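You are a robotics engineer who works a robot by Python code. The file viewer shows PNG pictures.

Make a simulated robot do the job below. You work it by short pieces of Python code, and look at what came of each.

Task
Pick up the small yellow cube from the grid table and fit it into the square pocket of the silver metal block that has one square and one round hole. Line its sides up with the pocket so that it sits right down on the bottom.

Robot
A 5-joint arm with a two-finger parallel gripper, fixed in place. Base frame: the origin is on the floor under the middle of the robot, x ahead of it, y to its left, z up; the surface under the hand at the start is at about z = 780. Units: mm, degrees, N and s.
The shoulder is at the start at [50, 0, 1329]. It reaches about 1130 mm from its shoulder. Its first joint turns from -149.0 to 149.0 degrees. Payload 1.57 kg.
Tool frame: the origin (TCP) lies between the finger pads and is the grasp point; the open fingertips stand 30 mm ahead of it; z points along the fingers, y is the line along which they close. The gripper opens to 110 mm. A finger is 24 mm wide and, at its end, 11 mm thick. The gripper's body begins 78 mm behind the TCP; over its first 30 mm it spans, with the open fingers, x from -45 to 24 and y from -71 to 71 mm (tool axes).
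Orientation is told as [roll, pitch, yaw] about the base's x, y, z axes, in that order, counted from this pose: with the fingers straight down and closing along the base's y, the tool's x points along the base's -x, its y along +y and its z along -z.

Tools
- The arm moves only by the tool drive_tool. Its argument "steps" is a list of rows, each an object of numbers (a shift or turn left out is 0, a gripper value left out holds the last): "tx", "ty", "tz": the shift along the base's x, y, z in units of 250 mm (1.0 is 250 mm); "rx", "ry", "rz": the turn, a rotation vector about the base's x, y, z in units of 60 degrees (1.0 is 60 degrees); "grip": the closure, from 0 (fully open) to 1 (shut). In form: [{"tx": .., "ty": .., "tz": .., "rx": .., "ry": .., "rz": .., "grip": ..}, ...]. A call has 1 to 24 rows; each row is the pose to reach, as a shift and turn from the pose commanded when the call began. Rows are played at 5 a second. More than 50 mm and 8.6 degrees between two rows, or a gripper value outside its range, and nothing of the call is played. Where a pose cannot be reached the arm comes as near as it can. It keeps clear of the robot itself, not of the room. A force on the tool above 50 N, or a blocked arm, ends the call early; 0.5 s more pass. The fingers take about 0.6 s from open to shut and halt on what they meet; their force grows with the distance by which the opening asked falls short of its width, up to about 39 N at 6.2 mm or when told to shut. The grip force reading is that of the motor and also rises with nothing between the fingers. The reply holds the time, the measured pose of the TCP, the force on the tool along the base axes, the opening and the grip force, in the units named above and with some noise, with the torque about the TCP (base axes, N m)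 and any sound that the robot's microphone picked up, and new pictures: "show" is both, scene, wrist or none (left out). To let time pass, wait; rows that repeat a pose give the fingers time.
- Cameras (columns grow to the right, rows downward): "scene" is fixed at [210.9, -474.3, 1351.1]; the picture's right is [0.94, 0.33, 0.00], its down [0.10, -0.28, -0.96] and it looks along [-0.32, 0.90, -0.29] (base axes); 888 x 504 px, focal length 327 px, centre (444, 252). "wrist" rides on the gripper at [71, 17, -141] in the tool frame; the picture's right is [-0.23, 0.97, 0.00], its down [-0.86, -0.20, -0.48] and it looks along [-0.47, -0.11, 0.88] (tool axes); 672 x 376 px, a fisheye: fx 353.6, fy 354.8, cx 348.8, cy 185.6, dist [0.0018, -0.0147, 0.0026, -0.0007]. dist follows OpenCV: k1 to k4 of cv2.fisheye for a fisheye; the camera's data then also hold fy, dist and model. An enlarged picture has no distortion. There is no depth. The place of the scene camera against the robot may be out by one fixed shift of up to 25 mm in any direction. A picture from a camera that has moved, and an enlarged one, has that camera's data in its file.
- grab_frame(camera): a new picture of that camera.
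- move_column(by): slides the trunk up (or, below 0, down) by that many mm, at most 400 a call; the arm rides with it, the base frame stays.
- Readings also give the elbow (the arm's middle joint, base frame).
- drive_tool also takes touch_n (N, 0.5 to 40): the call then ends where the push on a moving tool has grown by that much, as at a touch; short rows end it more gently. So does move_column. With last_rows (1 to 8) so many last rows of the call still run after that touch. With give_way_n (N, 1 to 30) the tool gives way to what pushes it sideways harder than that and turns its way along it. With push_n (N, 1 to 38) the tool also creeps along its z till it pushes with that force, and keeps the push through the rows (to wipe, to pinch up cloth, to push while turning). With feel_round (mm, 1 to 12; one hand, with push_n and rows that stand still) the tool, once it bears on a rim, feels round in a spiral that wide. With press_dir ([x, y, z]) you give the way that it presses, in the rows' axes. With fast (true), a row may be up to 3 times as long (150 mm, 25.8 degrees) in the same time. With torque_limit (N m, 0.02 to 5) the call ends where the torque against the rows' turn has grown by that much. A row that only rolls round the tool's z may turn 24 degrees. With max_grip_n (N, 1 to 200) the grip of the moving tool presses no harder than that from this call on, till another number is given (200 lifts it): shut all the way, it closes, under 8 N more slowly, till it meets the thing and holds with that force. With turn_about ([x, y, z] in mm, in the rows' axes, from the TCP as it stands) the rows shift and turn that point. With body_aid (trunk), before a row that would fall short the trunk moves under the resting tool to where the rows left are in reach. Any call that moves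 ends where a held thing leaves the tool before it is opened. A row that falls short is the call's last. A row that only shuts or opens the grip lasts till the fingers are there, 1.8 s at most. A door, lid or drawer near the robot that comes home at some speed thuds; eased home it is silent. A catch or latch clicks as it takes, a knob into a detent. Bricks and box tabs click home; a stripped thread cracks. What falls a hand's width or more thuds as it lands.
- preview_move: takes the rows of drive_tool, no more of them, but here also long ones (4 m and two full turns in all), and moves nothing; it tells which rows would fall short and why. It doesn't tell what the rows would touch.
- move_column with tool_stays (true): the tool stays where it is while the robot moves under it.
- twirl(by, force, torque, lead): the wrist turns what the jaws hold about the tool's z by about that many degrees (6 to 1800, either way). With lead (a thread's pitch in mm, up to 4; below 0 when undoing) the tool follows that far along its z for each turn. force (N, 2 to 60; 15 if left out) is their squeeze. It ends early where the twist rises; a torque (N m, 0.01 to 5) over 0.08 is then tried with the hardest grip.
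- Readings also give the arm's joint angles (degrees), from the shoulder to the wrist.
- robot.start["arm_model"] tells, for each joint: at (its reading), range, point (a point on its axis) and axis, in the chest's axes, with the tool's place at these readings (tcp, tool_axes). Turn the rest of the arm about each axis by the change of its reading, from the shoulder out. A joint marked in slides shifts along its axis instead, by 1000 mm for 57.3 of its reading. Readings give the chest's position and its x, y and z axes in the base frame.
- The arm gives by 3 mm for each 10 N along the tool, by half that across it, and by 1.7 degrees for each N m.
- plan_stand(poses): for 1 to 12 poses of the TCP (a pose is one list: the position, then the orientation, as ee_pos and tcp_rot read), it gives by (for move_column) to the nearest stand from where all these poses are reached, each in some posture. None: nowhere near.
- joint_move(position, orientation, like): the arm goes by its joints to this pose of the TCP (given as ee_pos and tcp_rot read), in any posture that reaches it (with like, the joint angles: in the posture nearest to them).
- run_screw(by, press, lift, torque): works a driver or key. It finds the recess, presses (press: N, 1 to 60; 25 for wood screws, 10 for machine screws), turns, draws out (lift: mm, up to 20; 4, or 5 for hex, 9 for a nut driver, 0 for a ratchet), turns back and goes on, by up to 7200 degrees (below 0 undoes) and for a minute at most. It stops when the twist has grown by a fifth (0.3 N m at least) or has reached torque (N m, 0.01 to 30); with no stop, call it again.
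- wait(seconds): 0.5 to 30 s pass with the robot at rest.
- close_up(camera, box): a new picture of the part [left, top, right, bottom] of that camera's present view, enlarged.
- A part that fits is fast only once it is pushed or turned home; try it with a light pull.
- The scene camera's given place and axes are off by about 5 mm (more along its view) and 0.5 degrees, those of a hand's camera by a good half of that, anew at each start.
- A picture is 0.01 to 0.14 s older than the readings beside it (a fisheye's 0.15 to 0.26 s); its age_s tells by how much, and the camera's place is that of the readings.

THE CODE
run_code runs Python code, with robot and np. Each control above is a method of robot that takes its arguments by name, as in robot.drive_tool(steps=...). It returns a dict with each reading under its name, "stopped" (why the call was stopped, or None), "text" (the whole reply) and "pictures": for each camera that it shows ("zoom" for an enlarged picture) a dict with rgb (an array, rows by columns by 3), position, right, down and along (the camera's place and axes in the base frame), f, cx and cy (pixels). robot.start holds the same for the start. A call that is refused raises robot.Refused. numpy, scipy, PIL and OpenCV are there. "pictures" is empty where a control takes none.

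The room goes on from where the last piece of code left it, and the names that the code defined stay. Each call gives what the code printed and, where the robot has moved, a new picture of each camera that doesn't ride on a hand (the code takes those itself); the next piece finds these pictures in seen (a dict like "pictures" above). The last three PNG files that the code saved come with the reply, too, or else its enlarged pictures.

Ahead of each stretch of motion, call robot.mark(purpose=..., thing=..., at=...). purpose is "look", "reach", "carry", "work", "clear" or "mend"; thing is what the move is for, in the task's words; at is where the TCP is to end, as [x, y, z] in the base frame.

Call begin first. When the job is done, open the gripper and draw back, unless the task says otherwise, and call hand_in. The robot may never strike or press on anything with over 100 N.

Request:
begin()

```text
The code runs in /workdir/runs/start0.
time_s: 0.0
ee_pos: [423.0, 410.0, 1092.1]
tcp_rot: [0.0, 0.0, 0.0]
contact_force: [-0.2, -0.2, 0.2]
wrist_torque: [0.01, -0.03, 0.0]
grip_width: 110.1
grip_force: 0.1
joint angles: [-47.8, 0.0, 0.0, 2.0, 0.0, -90.0, 47.7]
elbow: [356.6, 336.8, 1326.7]
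trunk travel left (down, up): [-824.0, 146.0]
chest position: [0.1, 0.6, 1330.3]
chest axes: [[1.0, 0.0, 0.0], [0.0, 1.0, 0.0], [0.0, 0.0, 1.0]]
at 0 s; pictures: scene
```

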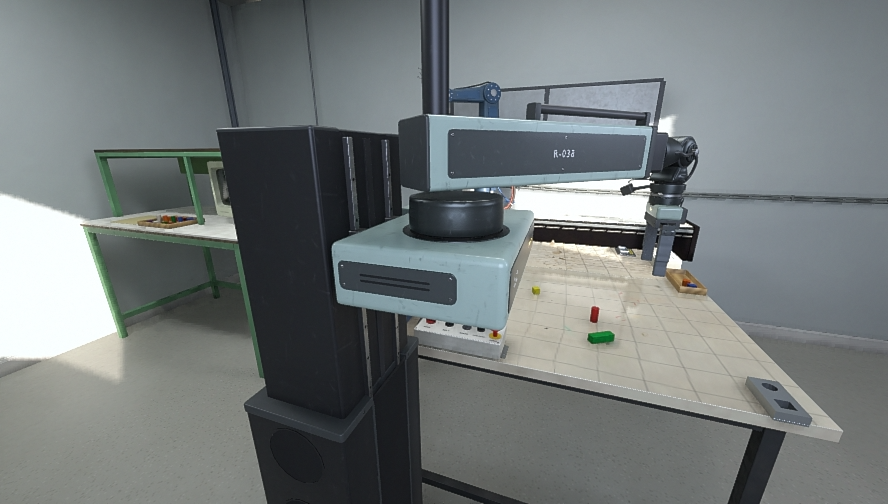

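```python
import json
from PIL import Image
print({k:v for k,v in robot.start.items() if k!='pictures'})
def sv(p,name,scale=1):
    im=Image.fromarray(p['rgb'])
    if scale!=1: im=im.resize((int(im.width*scale),int(im.height*scale)),Image.LANCZOS)
    im.save(name)
def info(p): return {k:v for k,v in p.items() if k!='rgb'}
w=robot.grab_frame(camera='wrist')['pictures']['wrist']; sv(w,'w0.png',2); print(info(w))
z1=robot.close_up(camera='scene',box=[720,360,840,440])['pictures']['zoom']; sv(z1,'z1.png'); print(info(z1))
z2=robot.close_up(camera='scene',box=[500,260,640,360])['pictures']['zoom']; sv(z2,'z2.png'); print(info(z2))
print(info(robot.start['pictures']['scene']))
```

```text
{'stopped': None, 'text': 'time_s: 0.0\nee_pos: [423.0, 410.0, 1092.1]\ntcp_rot: [0.0, 0.0, 0.0]\ncontact_force: [-0.2, -0.2, 0.2]\nwrist_torque: [0.01, -0.03, 0.0]\ngrip_width: 110.1\ngrip_force: 0.1\njoint angles: [-47.8, 0.0, 0.0, 2.0, 0.0, -90.0, 47.7]\nelbow: [356.6, 336.8, 1326.7]\ntrunk travel left (down, up): [-824.0, 146.0]\nchest position: [0.1, 0.6, 1330.3]\nchest axes: [[1.0, 0.0, 0.0], [0.0, 1.0, 0.0], [0.0, 0.0, 1.0]]', 'time_s': 0.0, 'ee_pos': [423.0, 410.0, 1092.1], 'tcp_rot': [0.0, 0.0, 0.0], 'contact_force': [-0.2, -0.2, 0.2], 'wrist_torque': [0.01, -0.03, 0.0], 'grip_width': 110.1, 'grip_force': 0.1, 'joint angles': [-47.8, 0.0, 0.0, 2.0, 0.0, -90.0, 47.7], 'elbow': [356.6, 336.8, 1326.7], 'trunk travel left (down, up)': [-824.0, 146.0], 'chest position': [0.1, 0.6, 1330.3], 'chest axes': [[1.0, 0.0, 0.0], [0.0, 1.0, 0.0], [0.0, 0.0, 1.0]], 'arm_model': {'at': [-47.75, 0.01, 0.0, 2.0, 0.0, -90.0, 47.74], 'range': [[-147.0, 147.0], [0.0, 0.0], [0.0, 0.0], [0.0, 22.0], [-164.0, 164.0], [-115.0, 115.0], [-172.0, 172.0]], 'point': [[50.0, -0.1, -109.8], [50.0, -0.1, 0.2], [318.9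, 296.0, 0.2], [355.9, 336.7, 0.2], [355.9, 336.7, 0.2], [423.1, 410.7, 0.2], [423.1, 410.7, -64.8]], 'axis': [[0.0, 0.0, -1.0], [0.0, 0.0, 0.0], [0.0, 0.0, 0.0], [0.6724, 0.7402, 0.0], [0.6724, 0.7402, 0.0], [0.7402, -0.6724, 0.0], [0.0001, 0.0, -1.0]], 'slides': [False, False, False, True, False, False, False], 'tcp': [423.1, 410.7, -237.8], 'tool_axes': [[-1.0, -0.0001, -0.0001], [-0.0001, 1.0, 0.0], [0.0001, 0.0, -1.0]]}}
{'position': array([ 350.6,  427.7, 1233. ]), 'right': array([ 0.2272,  0.9739, -0.0027]), 'down': array([ 0.8553, -0.1983,  0.4787]), 'along': array([ 0.4656, -0.111 , -0.878 ]), 'f': 353.6, 'cx': 348.8, 'cy': 185.6, 'fy': 354.8, 'dist': array([ 0.0018, -0.0147,  0.0026, -0.0007]), 'model': 'fisheye', 'age_s': 0.213}
{'position': array([ 210.9, -474.3, 1351.1]), 'right': array([0.9423, 0.3347, 0.    ]), 'down': array([ 0.0981, -0.2762, -0.9561]), 'along': array([-0.32  ,  0.9009, -0.2931]), 'f': 2060.7, 'cx': -1672.8, 'cy': -680.4, 'age_s': 0.021}
{'position': array([ 210.9, -474.3, 1351.1]), 'right': array([0.9423, 0.3347, 0.    ]), 'down': array([ 0.0981, -0.2762, -0.9561]), 'along': array([-0.32  ,  0.9009, -0.2931]), 'f': 1648.6, 'cx': -191.0, 'cy': -40.3, 'age_s': 0.021}
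{'position': array([ 210.9, -474.3, 1351.1]), 'right': array([0.9423, 0.3347, 0.    ]), 'down': array([ 0.0981, -0.2762, -0.9561]), 'along': array([-0.32  ,  0.9009, -0.2931]), 'f': 327.1, 'cx': 444.0, 'cy': 252.0, 'age_s': 0.021}
at 0 s; pictures: w0.png, z1.png, z2.png
```

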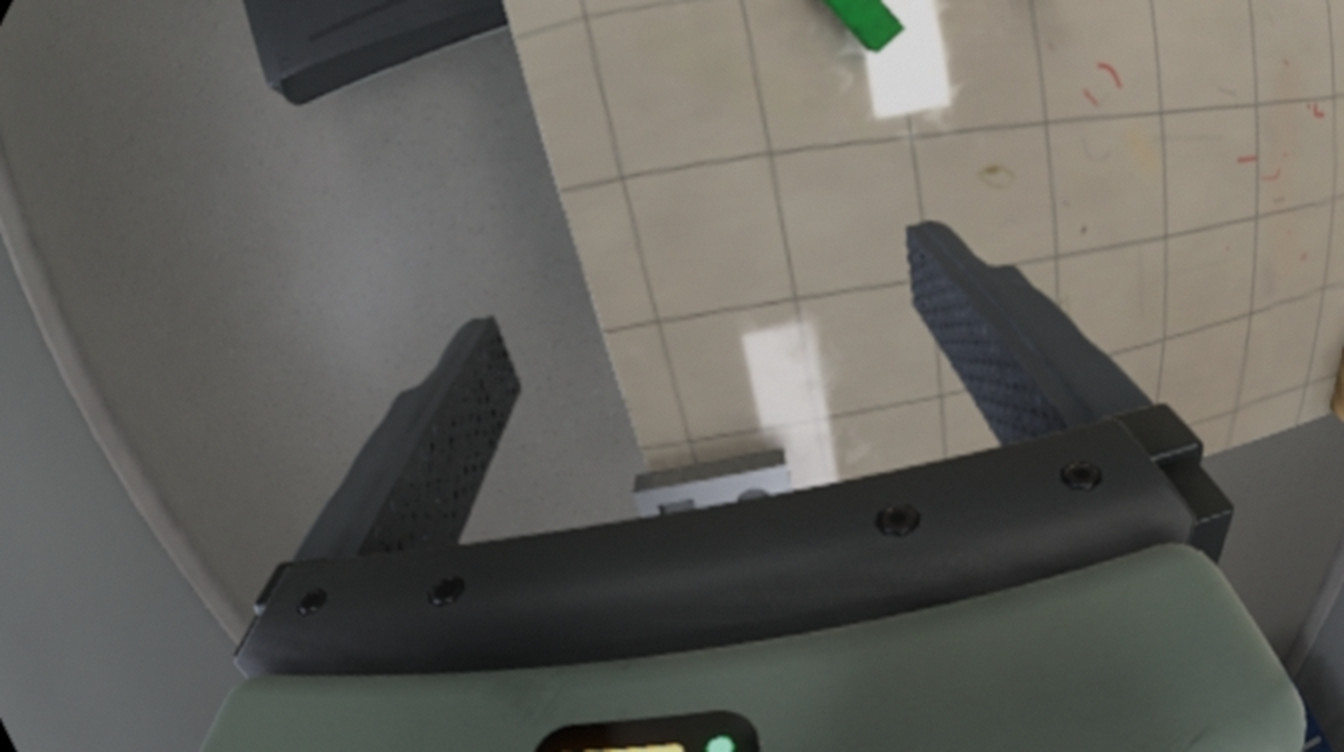

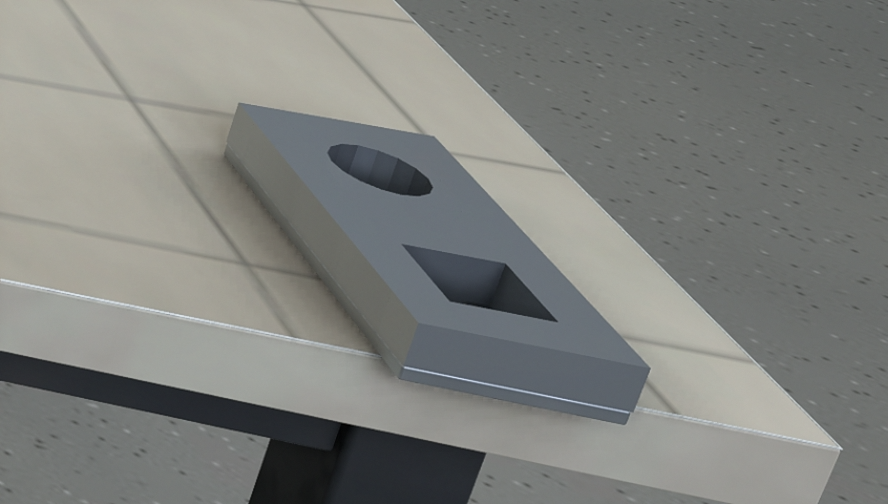

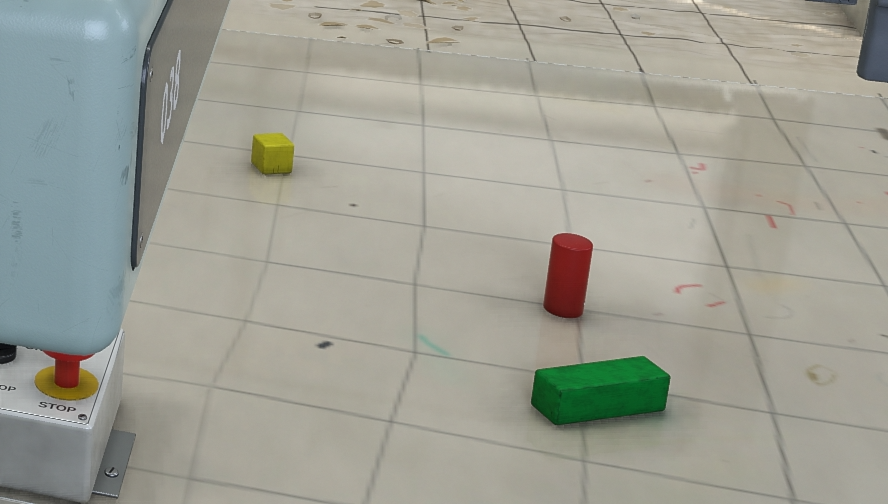

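```python
import cv2
def ray(p,u,v):
    if p.get('model')=='fisheye':
        K=np.array([[p['f'],0,p['cx']],[0,p['fy'],p['cy']],[0,0,1]])
        xy=cv2.fisheye.undistortPoints(np.array([[[u,v]]],float),K,np.array(p['dist']))[0,0]
    else:
        xy=[(u-p['cx'])/p['f'],(v-p['cy'])/p.get('fy',p['f'])]
    d=np.array(p['right'])*xy[0]+np.array(p['down'])*xy[1]+np.array(p['along'])
    return np.array(p['position'],float),d/np.linalg.norm(d)
def hit(p,u,v,z):
    o,d=ray(p,u,v); return o+d*(z-o[2])/d[2]
def proj(p,X):
    X=np.atleast_2d(X)-np.array(p['position'])
    c=np.stack([X@p['right'],X@p['down'],X@p['along']],1)
    if p.get('model')=='fisheye':
        K=np.array([[p['f'],0,p['cx']],[0,p['fy'],p['cy']],[0,0,1]])
        return cv2.fisheye.distortPoints((c[:,:2]/c[:,2:])[None],K,np.array(p['dist']))[0]
    return np.stack([c[:,0]/c[:,2]*p['f']+p['cx'],c[:,1]/c[:,2]*p.get('fy',p['f'])+p['cy']],1)
np.set_printoptions(precision=2,suppress=True)
print('cube',hit(z2,265,174,780),hit(z2,292,173,780),hit(z2,252,166,780))
print('red',hit(z2,564,310,780),'green',hit(z2,555,424,780),hit(z2,666,410,780))
for z in (800,805,810):
  print(z,[hit(z1,*q,z) for q in [(239,103),(435,137),(650,368),(419,322)]],[hit(z1,*q,z) for q in [(401,243),(507,263),(558,322),(450,301)]])
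print([hit(z1,*q,780) for q in [(224,155),(400,378),(627,424),(842,448),(0,281),(395,0)]])
z3=robot.close_up(camera='scene',box=[516,278,556,302])['pictures']['zoom']; sv(z3,'z3.png'); print(info(z3))
z4=robot.close_up(camera='scene',box=[600,110,730,300])['pictures']['zoom']; sv(z4,'z4.png'); 
z5=robot.close_up(camera='scene',box=[500,220,730,360])['pictures']['zoom']; sv(z5,'z5.png'); 
```

```text
cube [147.12 835.94 780.  ] [168.1 845.5 780. ] [135.47 848.87 780.  ]
red [363.25 671.33 780.  ] green [347.  515.4 780. ] [413.51 555.53 780.  ]
800 [array([707.39, 454.38, 800.  ]), array([770.53, 454.95, 800.  ]), array([770.86, 329.98, 800.  ]), array([708.25, 329.83, 800.  ])] [array([724.36, 376.54, 800.  ]), array([755.11, 376.7 , 800.  ]), array([754.45, 346.24, 800.  ]), array([724.43, 346.08, 800.  ])]
805 [array([702.88, 445.95, 805.  ]), array([765.45, 446.52, 805.  ]), array([765.78, 322.69, 805.  ]), array([703.74, 322.54, 805.  ])] [array([719.7 , 368.82, 805.  ]), array([750.17, 368.98, 805.  ]), array([749.52, 338.8 , 805.  ]), array([719.77, 338.64, 805.  ])]
810 [array([698.38, 437.53, 810.  ]), array([760.37, 438.09, 810.  ]), array([760.7 , 315.39, 810.  ]), array([699.23, 315.24, 810.  ])] [array([715.04, 361.1 , 810.  ]), array([745.24, 361.26, 810.  ]), array([744.59, 331.36, 810.  ]), array([715.11, 331.2 , 810.  ])]
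[array([703.49, 446.08, 780.  ]), array([704.84, 323.69, 780.  ]), array([766.9 , 324.32, 780.  ]), array([828.87, 335.6 , 780.  ]), array([590.03, 332.13, 780.  ]), array([828.11, 600.35, 780.  ])]
{'position': array([ 210.9, -474.3, 1351.1]), 'right': array([0.94, 0.33, 0.  ]), 'down': array([ 0.1 , -0.28, -0.96]), 'along': array([-0.32,  0.9 , -0.29]), 'f': 5233.5, 'cx': -1028.0, 'cy': -356.0, 'age_s': 0.021}
at 0 s; pictures: z3.png, z4.png, z5.png
```

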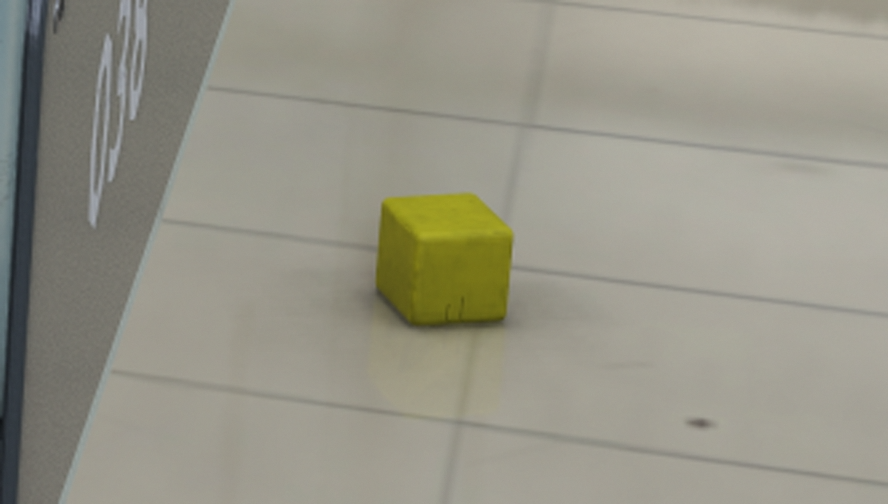

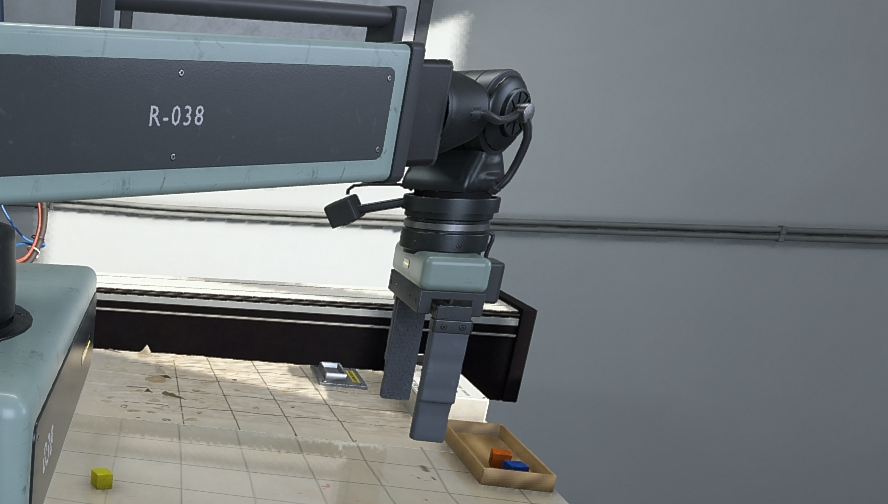

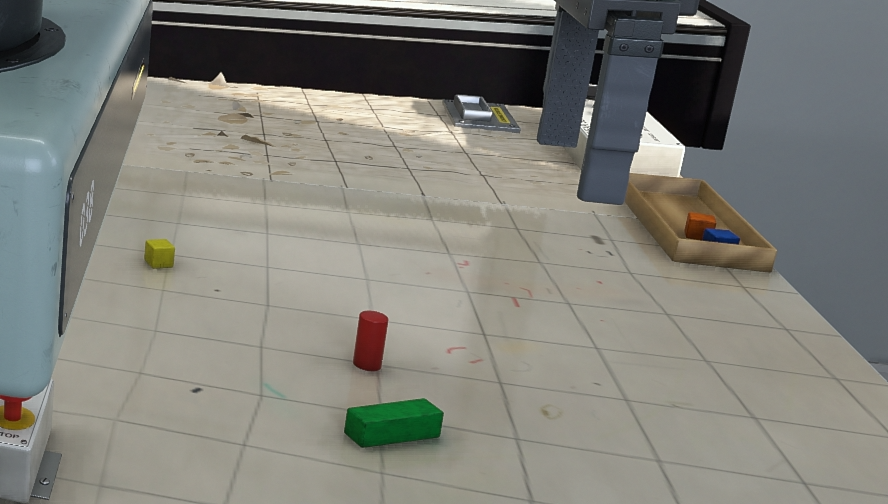

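```python
from scipy.optimize import least_squares
from scipy.spatial.transform import Rotation as Rot
def cubepts(x,y,yaw,s,z0=780,h=None):
    h=s if h is None else h
    c,sn=np.cos(np.radians(yaw)),np.sin(np.radians(yaw))
    P=[]
    for zz in (h,0):
        for a,b in [(-1,1),(1,1),(1,-1),(-1,-1)]:
            P.append([x+(a*c-b*sn)*s/2,y+(a*sn+b*c)*s/2,z0+zz])
    return np.array(P)
obs=np.array([(382,198),(474,192),(514,232),(418,238),(375,288),(507,321),(412,326)])
r=least_squares(lambda q:(proj(z3,cubepts(q[0],q[1],q[2],q[3],780,q[4])[[0,1,2,3,4,6,7]])-obs).ravel(),[152,847,24,25,25]);print(r.x,r.fun)
# block height
r=least_squares(lambda q:np.r_[proj(z1,[q[0],q[1],q[2]])[0]-(419,322),proj(z1,[q[0],q[1],780])[0]-(400,378),proj(z1,[q[3],q[4],q[2]])[0]-(650,368),proj(z1,[q[3],q[4],780])[0]-(627,424),proj(z1,[q[0],q[1],q[5]])[0]-(404,367)],[700,320,800,760,320,784]);print(r.x,r.fun)
# wrist-camera check
print('wrist: block', hit(w,636/2,492/2,804),hit(w,785/2,463/2,804),hit(w,635/2,477/2,780),hit(w,782/2,450/2,780))
print('wrist: green', hit(w,877/2,52/2,805),hit(w,904/2,28/2,805),' scene', hit(z2,669,375,805),hit(z2,645,356,805))
print('stain', hit(w,995/2,176/2,780), hit(z2,821,375,780))
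print('edge',hit(w,510/2,20/2,780),hit(w,604/2,330/2,780))
print(robot.plan_stand(poses=[[152,847,825,0,0,24],[735,354,835,0,0,0]]))
print(robot.preview_move(steps=[dict(tx=(152-423)/250,ty=(847-410)/250,tz=-150/250,rz=24/60)])['text'])
print(robot.preview_move(steps=[dict(tz=-10/250),dict(tz=-30/250),dict(tz=-50/250),dict(tz=-80/250)])['text'])
```

```text
[150.96 851.07  26.93  25.73  25.41] [-0.37  0.19  0.7   1.28  0.28 -0.16  1.64 -1.07 -0.92 -1.39 -1.1   0.45
 -0.25  0.72]
[704.81 323.89 804.   766.87 324.3  784.75] [ 0.81  0.46 -0.4  -0.31  0.02 -0.15 -0.02  0.15 -0.43 -0.16]
wrist: block [670.47 303.06 804.  ] [669.2  419.67 804.  ] [673.4  299.53 780.  ] [674.02 418.94 780.  ]
wrist: green [391.15 527.04 805.  ] [378.96 546.44 805.  ]  scene [411.63 554.51 805.  ] [400.36 574.42 805.  ]
stain [489.02 603.37 780.  ] [513.75 634.61 780.  ]
edge [320.19 312.49 780.  ] [543.34 313.05 780.  ]
{'stopped': None, 'text': 'by: None', 'by': None, 'pictures': {}}
would fall short: row 1 (row 1: the arm can't take that pose from this posture; short by 531.0 mm and 24.0 degrees; the last pose is in reach with the trunk moved by -150.0 mm; with body_aid the robot looks for a place from which the rows are in reach)
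would fall short: row 1, 2, 3, 4 (row 1: the arm can't take that pose from this posture; short by 10.0 mm and 0.0 degrees; no clear posture reaches the last pose from here; with body_aid the robot looks for a place from which the rows are in reach)
at 0 s; pictures: scene
```

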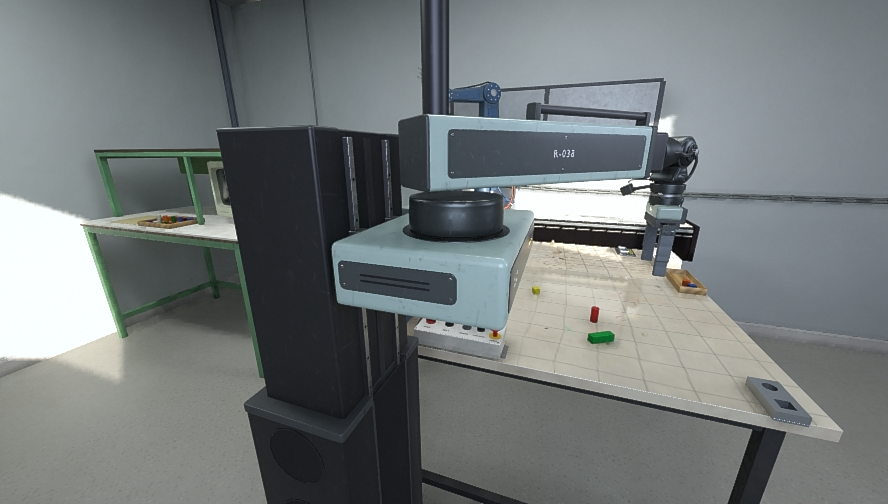

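```python
z6=robot.close_up(camera='scene',box=[625,225,700,285])['pictures']['zoom']; sv(z6,'z6.png'); 
print(proj(z6,[[411,344,1062],[435,344,1062],[411,355,1062],[411,465,1062],[435,465,1062]]))
wz=robot.close_up(camera='wrist',box=[300,200,420,270])['pictures']['zoom']; sv(wz,'wz.png'); print(info(wz))
wz2=robot.close_up(camera='wrist',box=[380,0,672,170])['pictures']['zoom']; sv(wz2,'wz2.png'); print(info(wz2))
```

```text
[[285.05 480.65]
 [385.04 491.87]
 [276.59 466.5 ]
 [202.6  342.81]
 [289.17 351.38]]
{'position': array([ 350.6,  427.7, 1233. ]), 'right': array([ 0.23,  0.97, -0.  ]), 'down': array([ 0.86, -0.2 ,  0.48]), 'along': array([ 0.47, -0.11, -0.88]), 'f': 1920.9, 'cx': 271.9, 'cy': 60.7, 'age_s': 0.213}
{'position': array([ 350.6,  427.7, 1233. ]), 'right': array([ 0.23,  0.97, -0.  ]), 'down': array([ 0.86, -0.2 ,  0.48]), 'along': array([ 0.47, -0.11, -0.88]), 'f': 450.4, 'cx': -40.0, 'cy': 549.5, 'age_s': 0.213}
at 0 s; pictures: z6.png, wz.png, wz2.png
```

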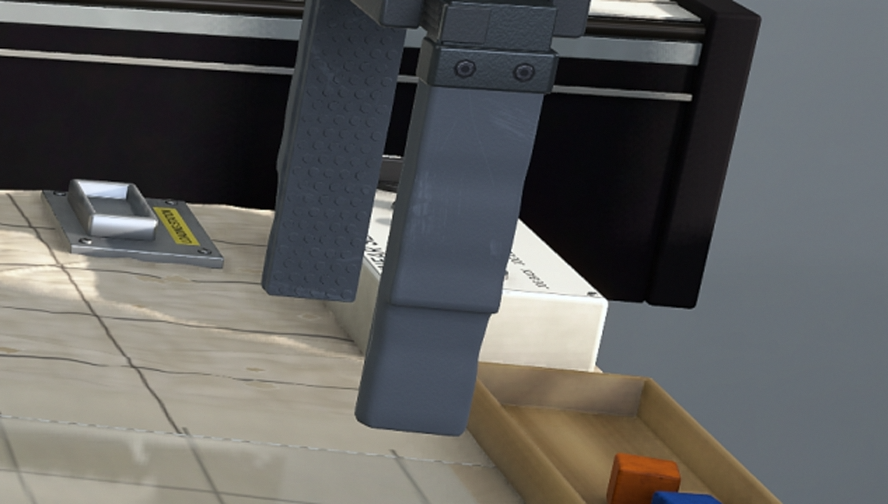

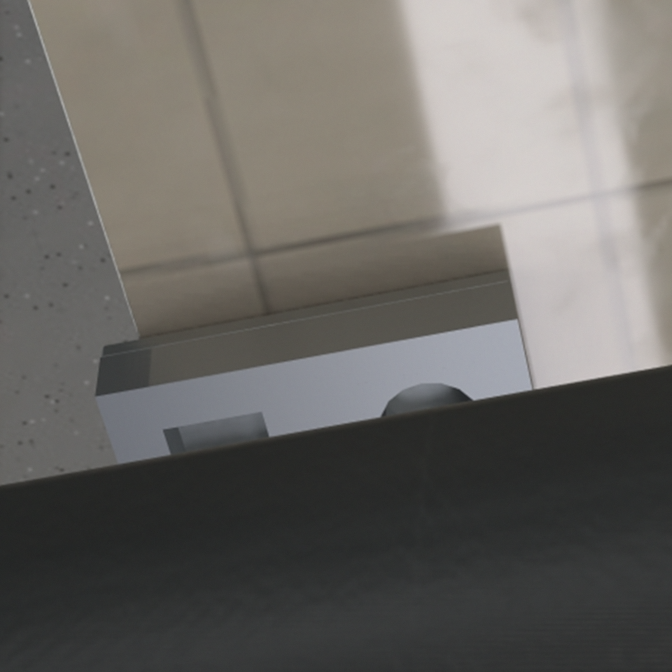

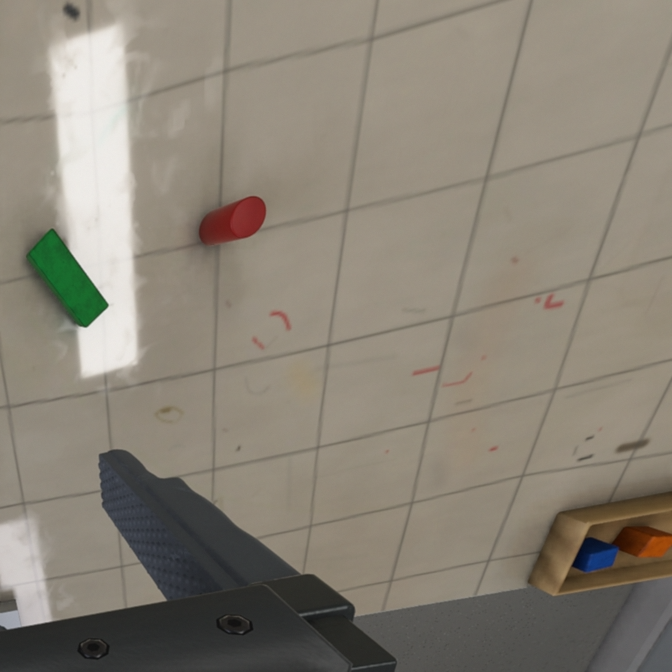

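```python
def adj(p,t,rv):
    q=dict(p); R=Rot.from_rotvec(np.radians(rv)).as_matrix()
    q['position']=np.array(p['position'])+t
    for k in ('right','down','along'): q[k]=R@np.array(p[k])
    return q
pairs=[(z2,(821,375),wz2,(169,413),0),(z2,(324,345),wz2,(71,11),0),(z2,(772,221),wz2,(426,372),0),(z2,(698,167),wz2,(551,302),0),
(z1,(400,378),wz,(103,346),0),(z1,(224,155),wz,(507,270),0),(z1,(419,322),wz,(96,396),1),(z1,(239,103),wz,(518,320),1),(z1,(401,243),wz,(262,412),1),(z1,(450,301),wz,(163,430),1),(z1,(245,263),wz,(252,251),0)]
fing=[([411,344,1062],(362,428)),([435,344,1062],(464,437)),([411,465,1062],(262,293)),([435,465,1062],(354,302))]
def res(q):
    t,rv,zt,hb,tw,rw=q[:3],q[3:6],q[6],q[7],q[8:11],q[11:14]
    o=[]
    for a,ua,b,ub,k in pairs:
        X=hit(adj(b,tw,rw),*ub,zt+k*hb)
        o+=list((proj(adj(a,t,rv),X)[0]-ua)/a['f']*1000/0.8)
    for X,u in fing: o+=list((proj(adj(z6,t,rv),X)[0]-u)/z6['f']*1000/1.0)
    return np.r_[o,t/15,rv/0.4,tw/2,rw/0.25,(zt-780)/8]
r=least_squares(res,np.r_[np.zeros(6),780,24,np.zeros(6)]);print(r.x,r.fun)
cal=r.x
S=lambda p:adj(p,cal[:3],cal[3:6])
r=least_squares(lambda q:(proj(S(z3),cubepts(q[0],q[1],q[2],q[3],cal[6],q[4])[[0,1,2,3,4,6,7]])-obs).ravel(),[152,847,24,25,25]);print(r.x,r.fun)
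z=cal[6]+cal[7]
print([hit(S(z1),*q,z) for q in [(239,103),(435,137),(650,368),(419,322)]],[hit(S(z1),*q,z) for q in [(401,243),(507,263),(558,322),(450,301)]])
z7=robot.close_up(camera='scene',box=[380,200,560,380])['pictures']['zoom']; sv(z7,'z7.png'); 
sc=S(robot.start['pictures']['scene'])
print(hit(sc,501,358,780),hit(sc,418,343,780))
```

```text
[-17.93   3.59 -18.6    0.05   0.21  -0.3  777.59  24.15   1.58  -0.43
  -0.52   0.01   0.13   0.04] [-1.85 -0.26  0.66  0.2   0.68  0.12 -0.13 -0.06  0.12  0.95  0.29 -0.13
 -0.62 -0.46  0.75 -0.44  0.59  0.27  0.47 -0.1  -1.21 -0.28 -0.4  -0.33
 -0.25  0.17  1.16  0.42 -0.17  0.01 -1.2   0.24 -1.24  0.13  0.53 -0.75
  0.79 -0.22 -0.26  0.04  0.51  0.18 -0.3 ]
[139.39 820.99  26.5   25.08  24.74] [-0.51  0.36  0.73  1.26  0.16 -0.36  1.33 -1.09 -0.7  -1.19 -0.85  0.29
 -0.19  0.74]
[array([672.96, 419.96, 801.74]), array([733.43, 419.81, 801.74]), array([733.02, 299.58, 801.74]), array([673.07, 300.08, 801.74])] [array([688.77, 344.86, 801.74]), array([718.22, 344.68, 801.74]), array([717.41, 315.39, 801.74]), array([688.66, 315.55, 801.74])]
[ 81.27 328.94 780.  ] [-169.53  322.65  780.  ]
at 0 s; pictures: z7.png
```

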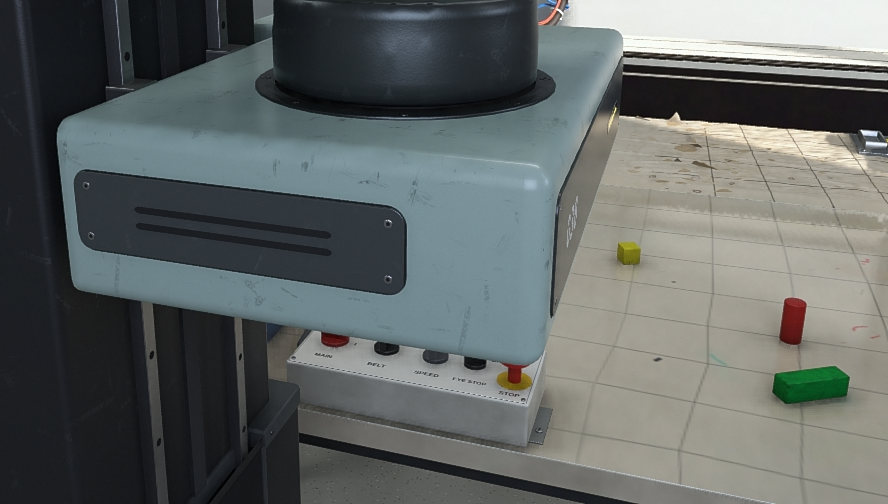

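```python
z8=robot.close_up(camera='scene',box=[420,60,620,260])['pictures']['zoom']; sv(z8,'z8.png')
print(proj(S(z8),[[139,821,1400],[139,821,1092],[139,821,900],[40,800,1233],[40,800,960]]))
print(hit(sc,497,262,1219),hit(sc,533,211,1219))
def smooth(n):
    t=np.arange(1,n+1)/n; return t*t*(3-2*t)
def rows(dx,dy,dyaw,n,g0=None,g1=None):
    R=[]
    for s in smooth(n):
        r=dict(tx=float(dx*s/250),ty=float(dy*s/250),rz=float(dyaw*s/60))
        if g1 is not None: r['grip']=float(g0+(g1-g0)*s)
        R.append(r)
    return R
R1=rows(139-423,821-410.3,26.5,17,0,0.5)
print(robot.preview_move(steps=R1)['text'])
```

```text
[[517.98 182.06]
 [499.63 397.46]
 [489.47 516.8 ]
 [437.55 302.33]
 [426.82 478.48]]
[ 136.2  -135.48 1219.  ] [ 146.05  206.71 1219.  ]
every row is in reach
at 0 s; pictures: scene, z8.png
```

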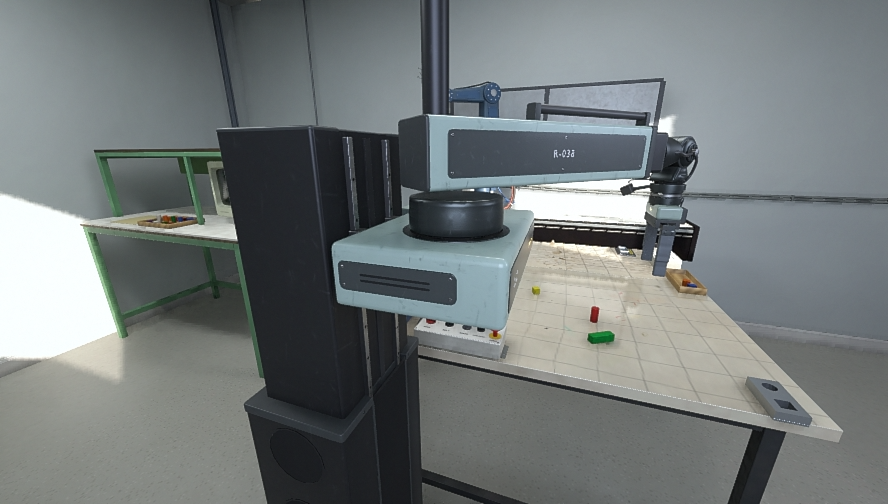

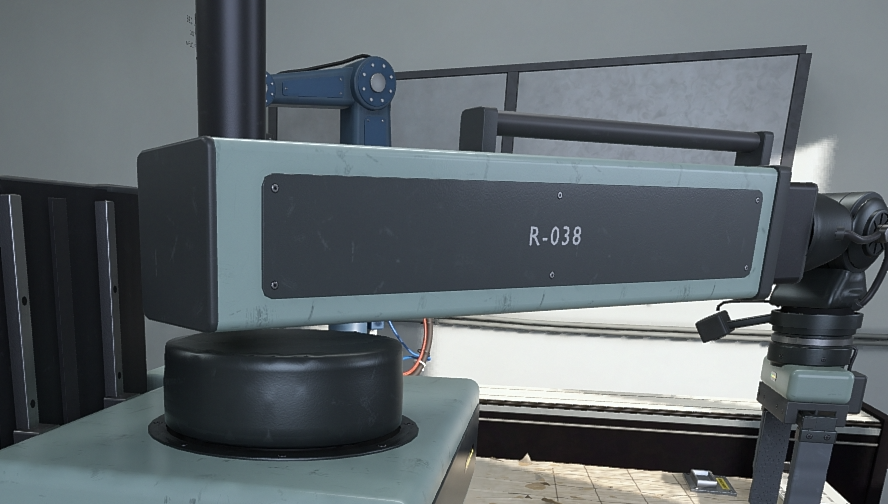

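```python
robot.mark(purpose='reach',thing='small yellow cube',at=[139,821,826])
a=robot.drive_tool(steps=R1); print(a['text'])
w1=robot.grab_frame(camera='wrist')['pictures']['wrist']; sv(w1,'w1.png',2); print(info(w1))
def wzoom(wp,X,half,name):
    u,v=proj(wp,X)[0]
    p=robot.close_up(camera='wrist',box=[int(u-half),int(v-half),int(u+half),int(v+half)])['pictures']['zoom']; sv(p,name); return p
c1=wzoom(w1,[139,821,790],30,'c1.png'); print(info(c1)); print(proj(c1,cubepts(139.4,821,26.5,25,777.6)))
```

```text
time_s: 4.2
ee_pos: [140.7, 821.6, 1090.8]
tcp_rot: [-0.1, 0.1, 26.5]
contact_force: [0.5, -0.4, -0.4]
wrist_torque: [-0.02, 0.0, 0.01]
grip_width: 55.5
grip_force: 0.0
joint angles: [-83.8, 0.0, 0.0, 17.6, 0.0, -90.2, 57.4]
elbow: [127.6, 720.9, 1327.2]
joints allow a turn about the tool's z of: [110.0, -220.0]
trunk travel left (down, up): [-824.0, 146.0]
chest position: [0.0, 0.6, 1330.3]
chest axes: [[1.0, 0.0, 0.0001], [0.0, 1.0, -0.0001], [-0.0001, 0.0001, 1.0]]
{'position': array([  68.1,  805.5, 1231.4]), 'right': array([-0.23,  0.97, -0.  ]), 'down': array([0.85, 0.2 , 0.48]), 'along': array([ 0.47,  0.11, -0.88]), 'f': 353.6, 'cx': 348.8, 'cy': 185.6, 'fy': 354.8, 'dist': array([ 0.  , -0.01,  0.  , -0.  ]), 'model': 'fisheye', 'age_s': 0.236}
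{'position': array([  68.1,  805.5, 1231.4]), 'right': array([-0.23,  0.97, -0.  ]), 'down': array([0.85, 0.2 , 0.48]), 'along': array([ 0.47,  0.11, -0.88]), 'f': 2506.8, 'cx': 334.2, 'cy': 1222.9, 'age_s': 0.236}
[[392.94 267.94]
 [425.76 423.51]
 [279.46 458.71]
 [242.69 305.21]
 [390.42 246.87]
 [421.65 395.2 ]
 [282.67 428.83]
 [247.87 282.38]]
at 4 s; pictures: scene, w1.png, c1.png
```

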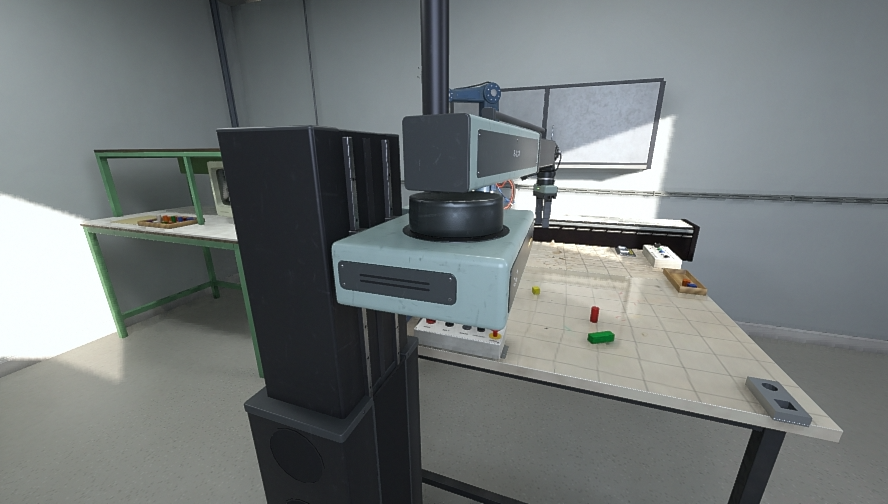

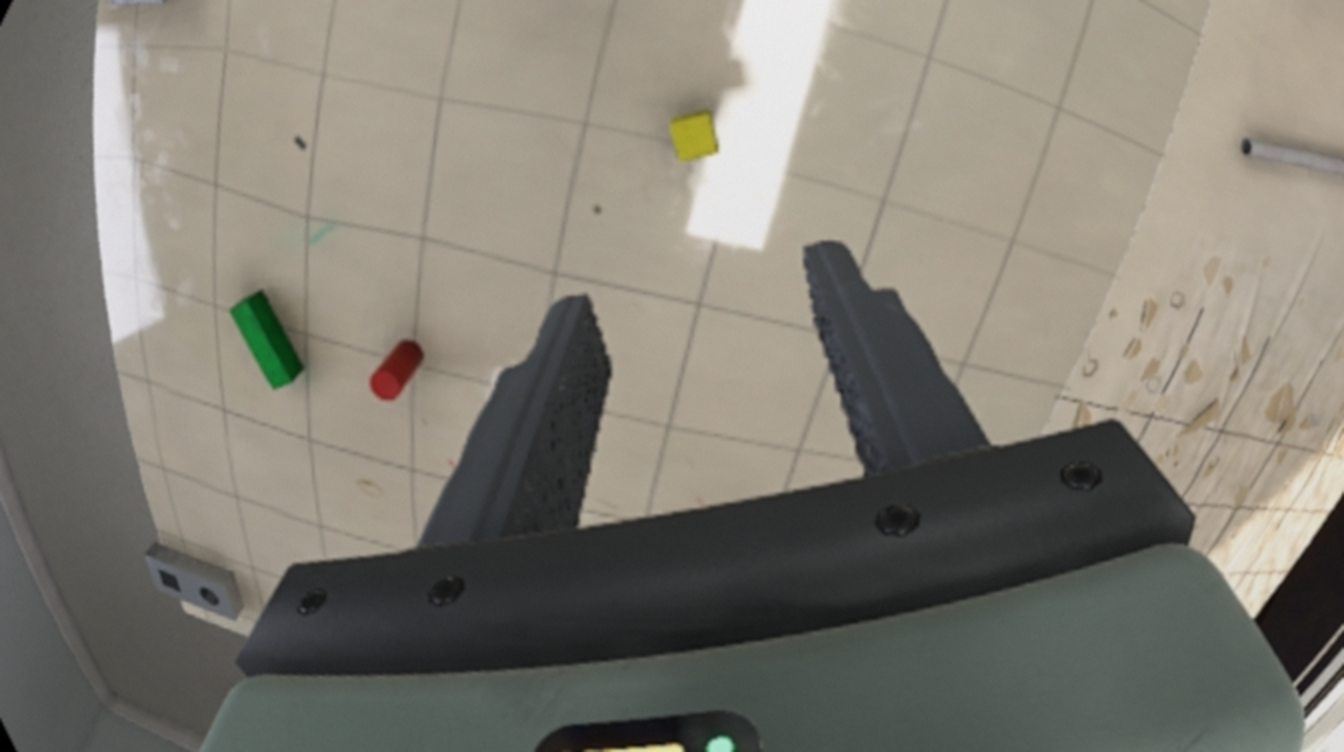

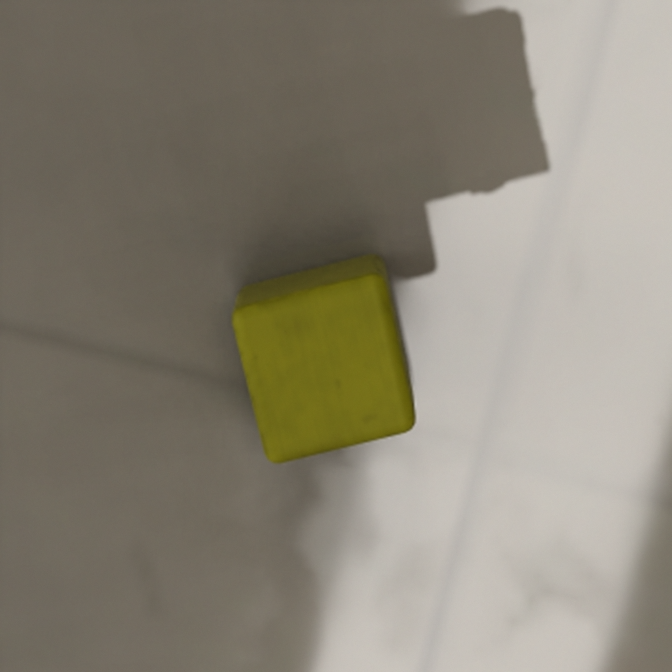

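```python
m1=robot.close_up(camera='wrist',box=[100,50,320,260])['pictures']['zoom']; sv(m1,'m1.png')
a=robot.move_column(by=-240); print(a['text'])
w2=robot.grab_frame(camera='wrist')['pictures']['wrist']; sv(w2,'w2.png',2); print(info(w2))
c2=wzoom(w2,[140,820,795],80,'c2.png'); print(info(c2)); print(proj(c2,cubepts(140.5,819.5,26.5,25,777.6)))
```

```text
time_s: 7.5
ee_pos: [139.1, 821.0, 851.4]
tcp_rot: [-0.1, 0.1, 26.5]
contact_force: [-0.9, -0.5, -0.3]
wrist_torque: [0.0, 0.01, 0.02]
grip_width: 55.5
grip_force: 0.0
joint angles: [-83.7, 0.0, 0.0, 17.6, 0.0, -90.2, 57.4]
elbow: [126.7, 720.6, 1092.7]
trunk travel left (down, up): [-584.0, 386.0]
chest position: [-1.2, 0.2, 1089.7]
chest axes: [[1.0, 0.0, 0.0001], [0.0, 1.0, 0.0], [-0.0001, 0.0, 1.0]]
{'position': array([ 69.3, 804.5, 992.2]), 'right': array([-0.23,  0.97, -0.  ]), 'down': array([0.85, 0.2 , 0.48]), 'along': array([ 0.47,  0.11, -0.88]), 'f': 353.6, 'cx': 348.8, 'cy': 185.6, 'fy': 354.8, 'dist': array([ 0.  , -0.01,  0.  , -0.  ]), 'model': 'fisheye', 'age_s': 0.218}
{'position': array([ 69.3, 804.5, 992.2]), 'right': array([-0.23,  0.97, -0.  ]), 'down': array([0.85, 0.2 , 0.48]), 'along': array([ 0.47,  0.11, -0.88]), 'f': 1388.9, 'cx': 343.6, 'cy': 558.9, 'age_s': 0.218}
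[[400.57 273.86]
 [436.04 434.32]
 [272.72 469.36]
 [228.13 313.23]
 [395.1  226.09]
 [427.43 373.51]
 [279.78 405.94]
 [240.03 262.12]]
at 7 s; pictures: scene, m1.png, w2.png, c2.png
```

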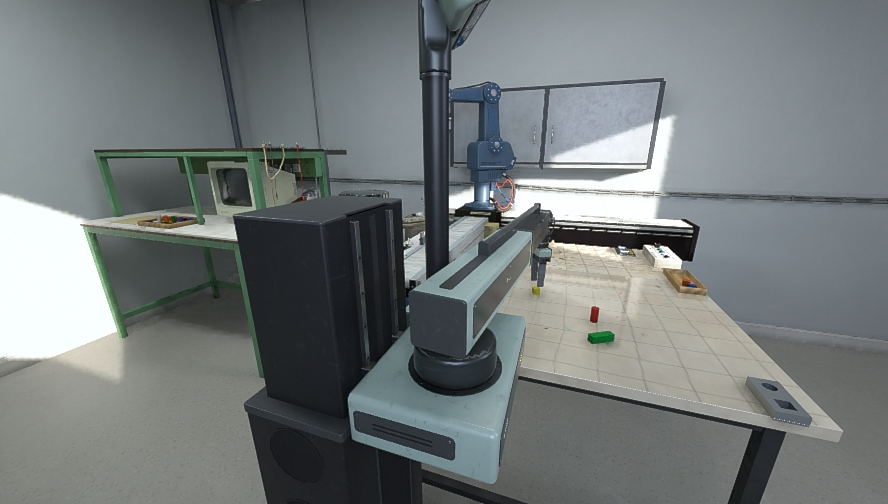

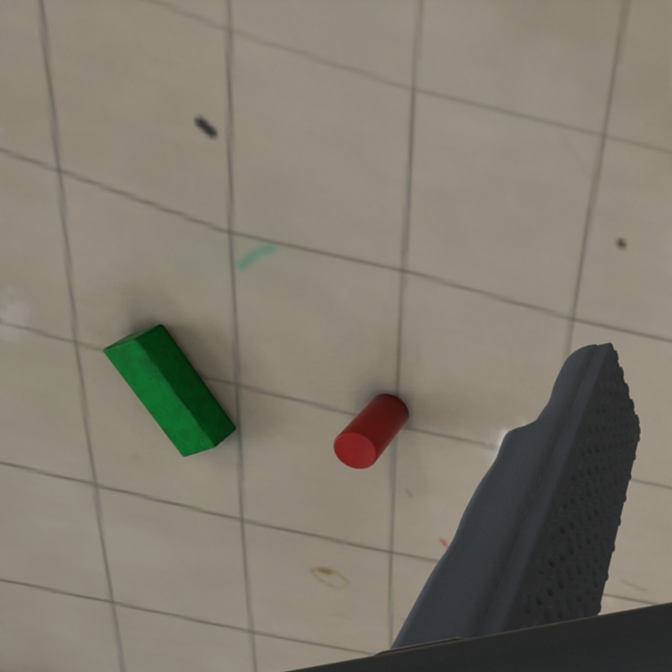

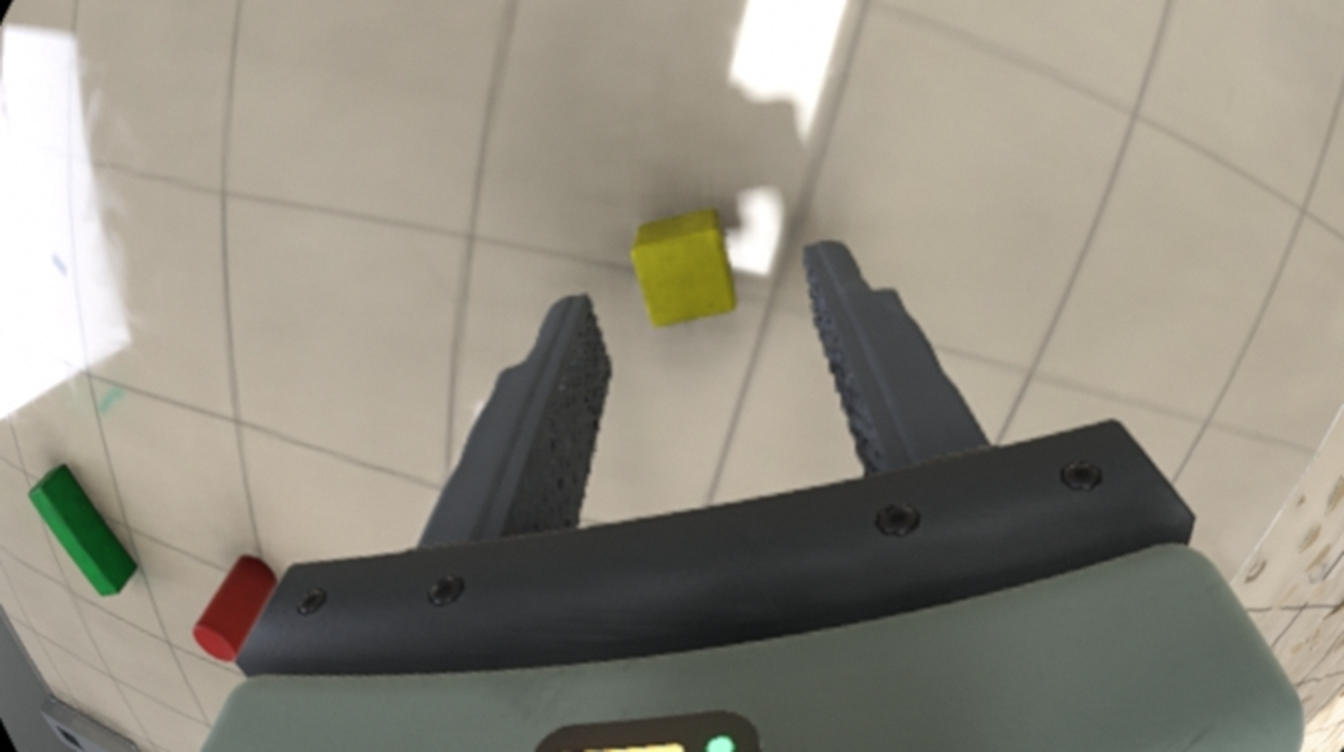

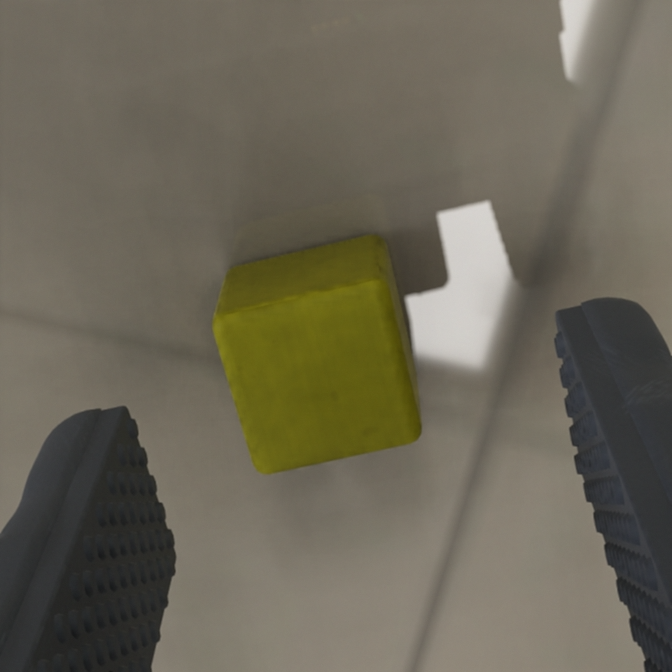

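```python
def ymask(p):
    im=cv2.GaussianBlur(p['rgb'].astype(np.float32),(0,0),1.0)
    return ((im[...,0]+im[...,1])/2-im[...,2])/((im[...,0]+im[...,1])/2+1)
def ycont(p,th=0.5):
    m=(ymask(p)>th).astype(np.uint8)
    cs,_=cv2.findContours(m,cv2.RETR_EXTERNAL,cv2.CHAIN_APPROX_NONE)
    return max(cs,key=cv2.contourArea)[:,0].astype(float)
sph=np.array([[np.cos(a)*np.cos(b),np.sin(a)*np.cos(b),np.sin(b)] for a in np.linspace(0,2*np.pi,24,endpoint=False) for b in np.linspace(-np.pi/2,np.pi/2,13)])
def rcube(x,y,z0,yaw,s,r):
    P=cubepts(x,y,yaw,s-2*r,z0+r); return (P[:,None]+r*sph[None]).reshape(-1,3)
ang=np.linspace(0,2*np.pi,180,endpoint=False); D=np.stack([np.cos(ang),np.sin(ang)])
from scipy.spatial import ConvexHull
def silres(p,C,P):
    E=ConvexHull(proj(p,P)).equations
    return (C@E[:,:2].T+E[:,2]).max(1)+0.5
def avgzoom(box,n=8):
    ps=[robot.close_up(camera='wrist',box=box)['pictures']['zoom'] for _ in range(n)]
    q=dict(ps[0])
    for k in ('position','right','down','along'): q[k]=np.mean([p[k] for p in ps],0)
    print('pos sd',np.std([p['position'] for p in ps],0),'mean',q['position'])
    q['rgb']=np.mean([p['rgb'] for p in ps],0).astype(np.uint8); return q
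c2b=avgzoom([260,60,440,220]); sv(c2b,'c2b.png')
C2=ycont(c2b);C1=ycont(c1)
for z0 in (776,778,780,782):
    r=least_squares(lambda q:silres(c2b,C2,rcube(q[0],q[1],z0,q[2],q[3],q[4])),[140,819,26.5,25,1.5],loss='soft_l1');
    r1=least_squares(lambda q:silres(c1,C1,rcube(q[0],q[1],z0,q[2],q[3],q[4])),[140,819,26.5,25,1.5],loss='soft_l1');
    print(z0,r.x,r.fun.std(),r1.x,r1.fun.std())
z9=robot.close_up(camera='scene',box=[510,262,570,302])['pictures']['zoom']; sv(z9,'z9.png')
def toolpts(P,pos,yaw):
    R=Rot.from_euler('z',yaw,degrees=True).as_matrix()@np.diag([-1,1,-1]); return np.atleast_2d(P)@R.T+pos
F=[[12,-27.75,30],[-12,-27.75,30],[12,27.75,30],[-12,27.75,30],[12,-38.75,30],[-12,-38.75,30]]
print(proj(c2b,toolpts(F,[139.1,821,851.4],26.5)));print(proj(S(z9),toolpts(F,[139.1,821,851.4],26.5)))
print(proj(S(z9),cubepts(142,818,26.5,25,777.6)))
print(robot.grab_frame(camera='wrist').keys())
```

```text
pos sd [0. 0. 0.] mean [ 69.3 804.5 992.2]
776 [142.63 817.43  26.6   25.67   1.33] 0.8353500427141151 [141.04 819.37  26.96  25.78   2.46] 0.40134785803707856
778 [141.95 817.31  26.6   25.43   1.31] 0.8353506602782316 [140.72 819.31  26.96  25.66   2.45] 0.40134785053557065
780 [141.27 817.19  26.6   25.19   1.3 ] 0.8353501996004103 [140.4  819.25  26.96  25.55   2.44] 0.4013478539985548
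782 [140.59 817.08  26.6   24.96   1.29] 0.8353512942499434 [140.08 819.19  26.96  25.44   2.43] 0.4013478508948233
[[131.66 350.01]
 [178.41 490.62]
 [504.74 266.18]
 [530.78 416.44]
 [ 60.7  365.95]
 [111.24 504.76]]
[[398.22 304.04]
 [470.73 300.09]
 [331.78 238.73]
 [401.62 235.07]
 [412.03 317.62]
 [485.09 313.6 ]]
[[352.06 314.23]
 [425.44 310.21]
 [456.61 340.48]
 [381.98 344.64]
 [346.28 384.79]
 [419.28 380.64]
 [450.18 412.  ]
 [375.94 416.3 ]]
dict_keys(['stopped', 'text', 'taken', 'pictures'])
at 7 s; pictures: c2b.png, z9.png
```

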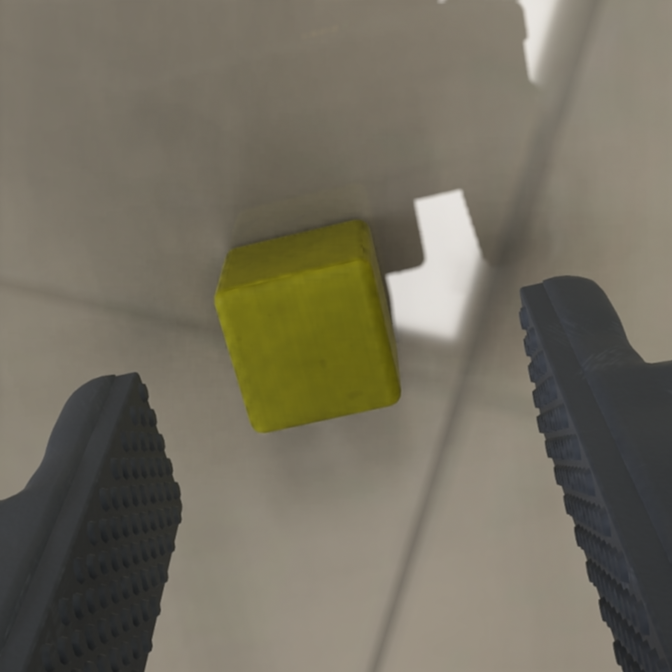

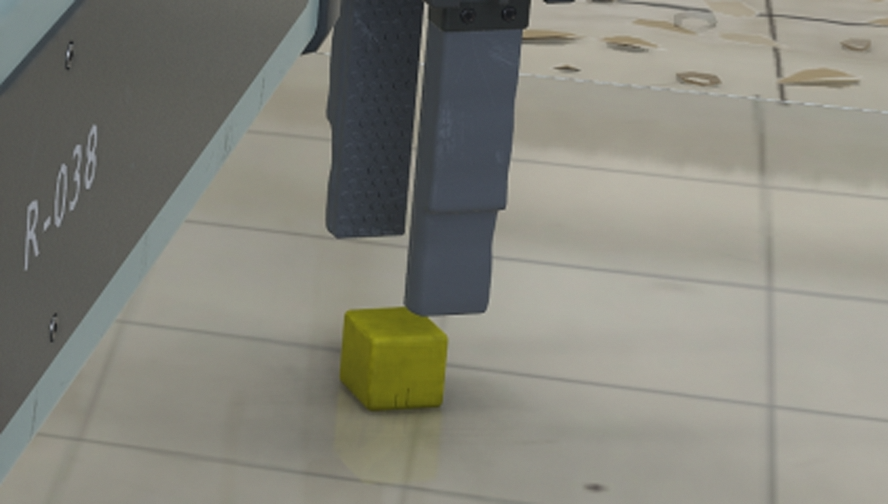

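```python
pos=np.array([139.1,821,851.4])
C9=ycont(z9,0.5); C9=C9[~((C9[:,0]>402)&(C9[:,1]<322))]
def res(q):
    tw,rw,ts,cx,cy,cz,yaw,s,hw,ho=q[:3],q[3:6],q[6:9],*q[9:]
    W=adj(c2b,tw,rw); Sc=adj(S(z9),ts,np.zeros(3))
    f=proj(W,toolpts([[hw,-ho,30],[-hw,-ho,30],[hw,ho,30]],pos,26.5))-[(137,373),(179,505),(521,287)]
    g=proj(Sc,toolpts([[hw,-38.75,30],[-hw,-38.75,30],[hw,ho,30],[-hw,ho,30]],pos,26.5))-[(414,316.5),(487,312.5),(335,238),(404,234)]
    P=rcube(cx,cy,cz,yaw,s,1.4)
    return np.r_[f.ravel()/2,g.ravel()/1.5,silres(W,C2,P)/6,silres(Sc,C9,P)/6,tw/3,rw/0.3,ts/3,(s-25)/0.4,(hw-11.7)/0.5,(ho-28.3)/0.6]
r=least_squares(res,np.r_[np.zeros(9),140,818,780,26.5,25,12,28]);print(r.x); print(np.sqrt(np.diag(np.linalg.inv(r.jac.T@r.jac))));print(r.fun[:14])
```

```text
[ -1.82  -2.29  -1.11   0.1    0.09   0.12  -0.71  -0.2   -0.15 138.8
 815.35 779.72  26.66  25.12  11.61  28.57]
[1.01 0.77 1.16 0.22 0.25 0.23 0.22 2.72 1.11 0.2  0.23 0.33 0.42 0.13
 0.16 0.25]
[-0.44 -0.42  0.91  1.07 -0.47  0.11  1.09  0.44 -0.44  0.51 -0.49 -0.43
 -1.46 -0.12]
at 7 s; pictures: none, as the robot has not moved
```

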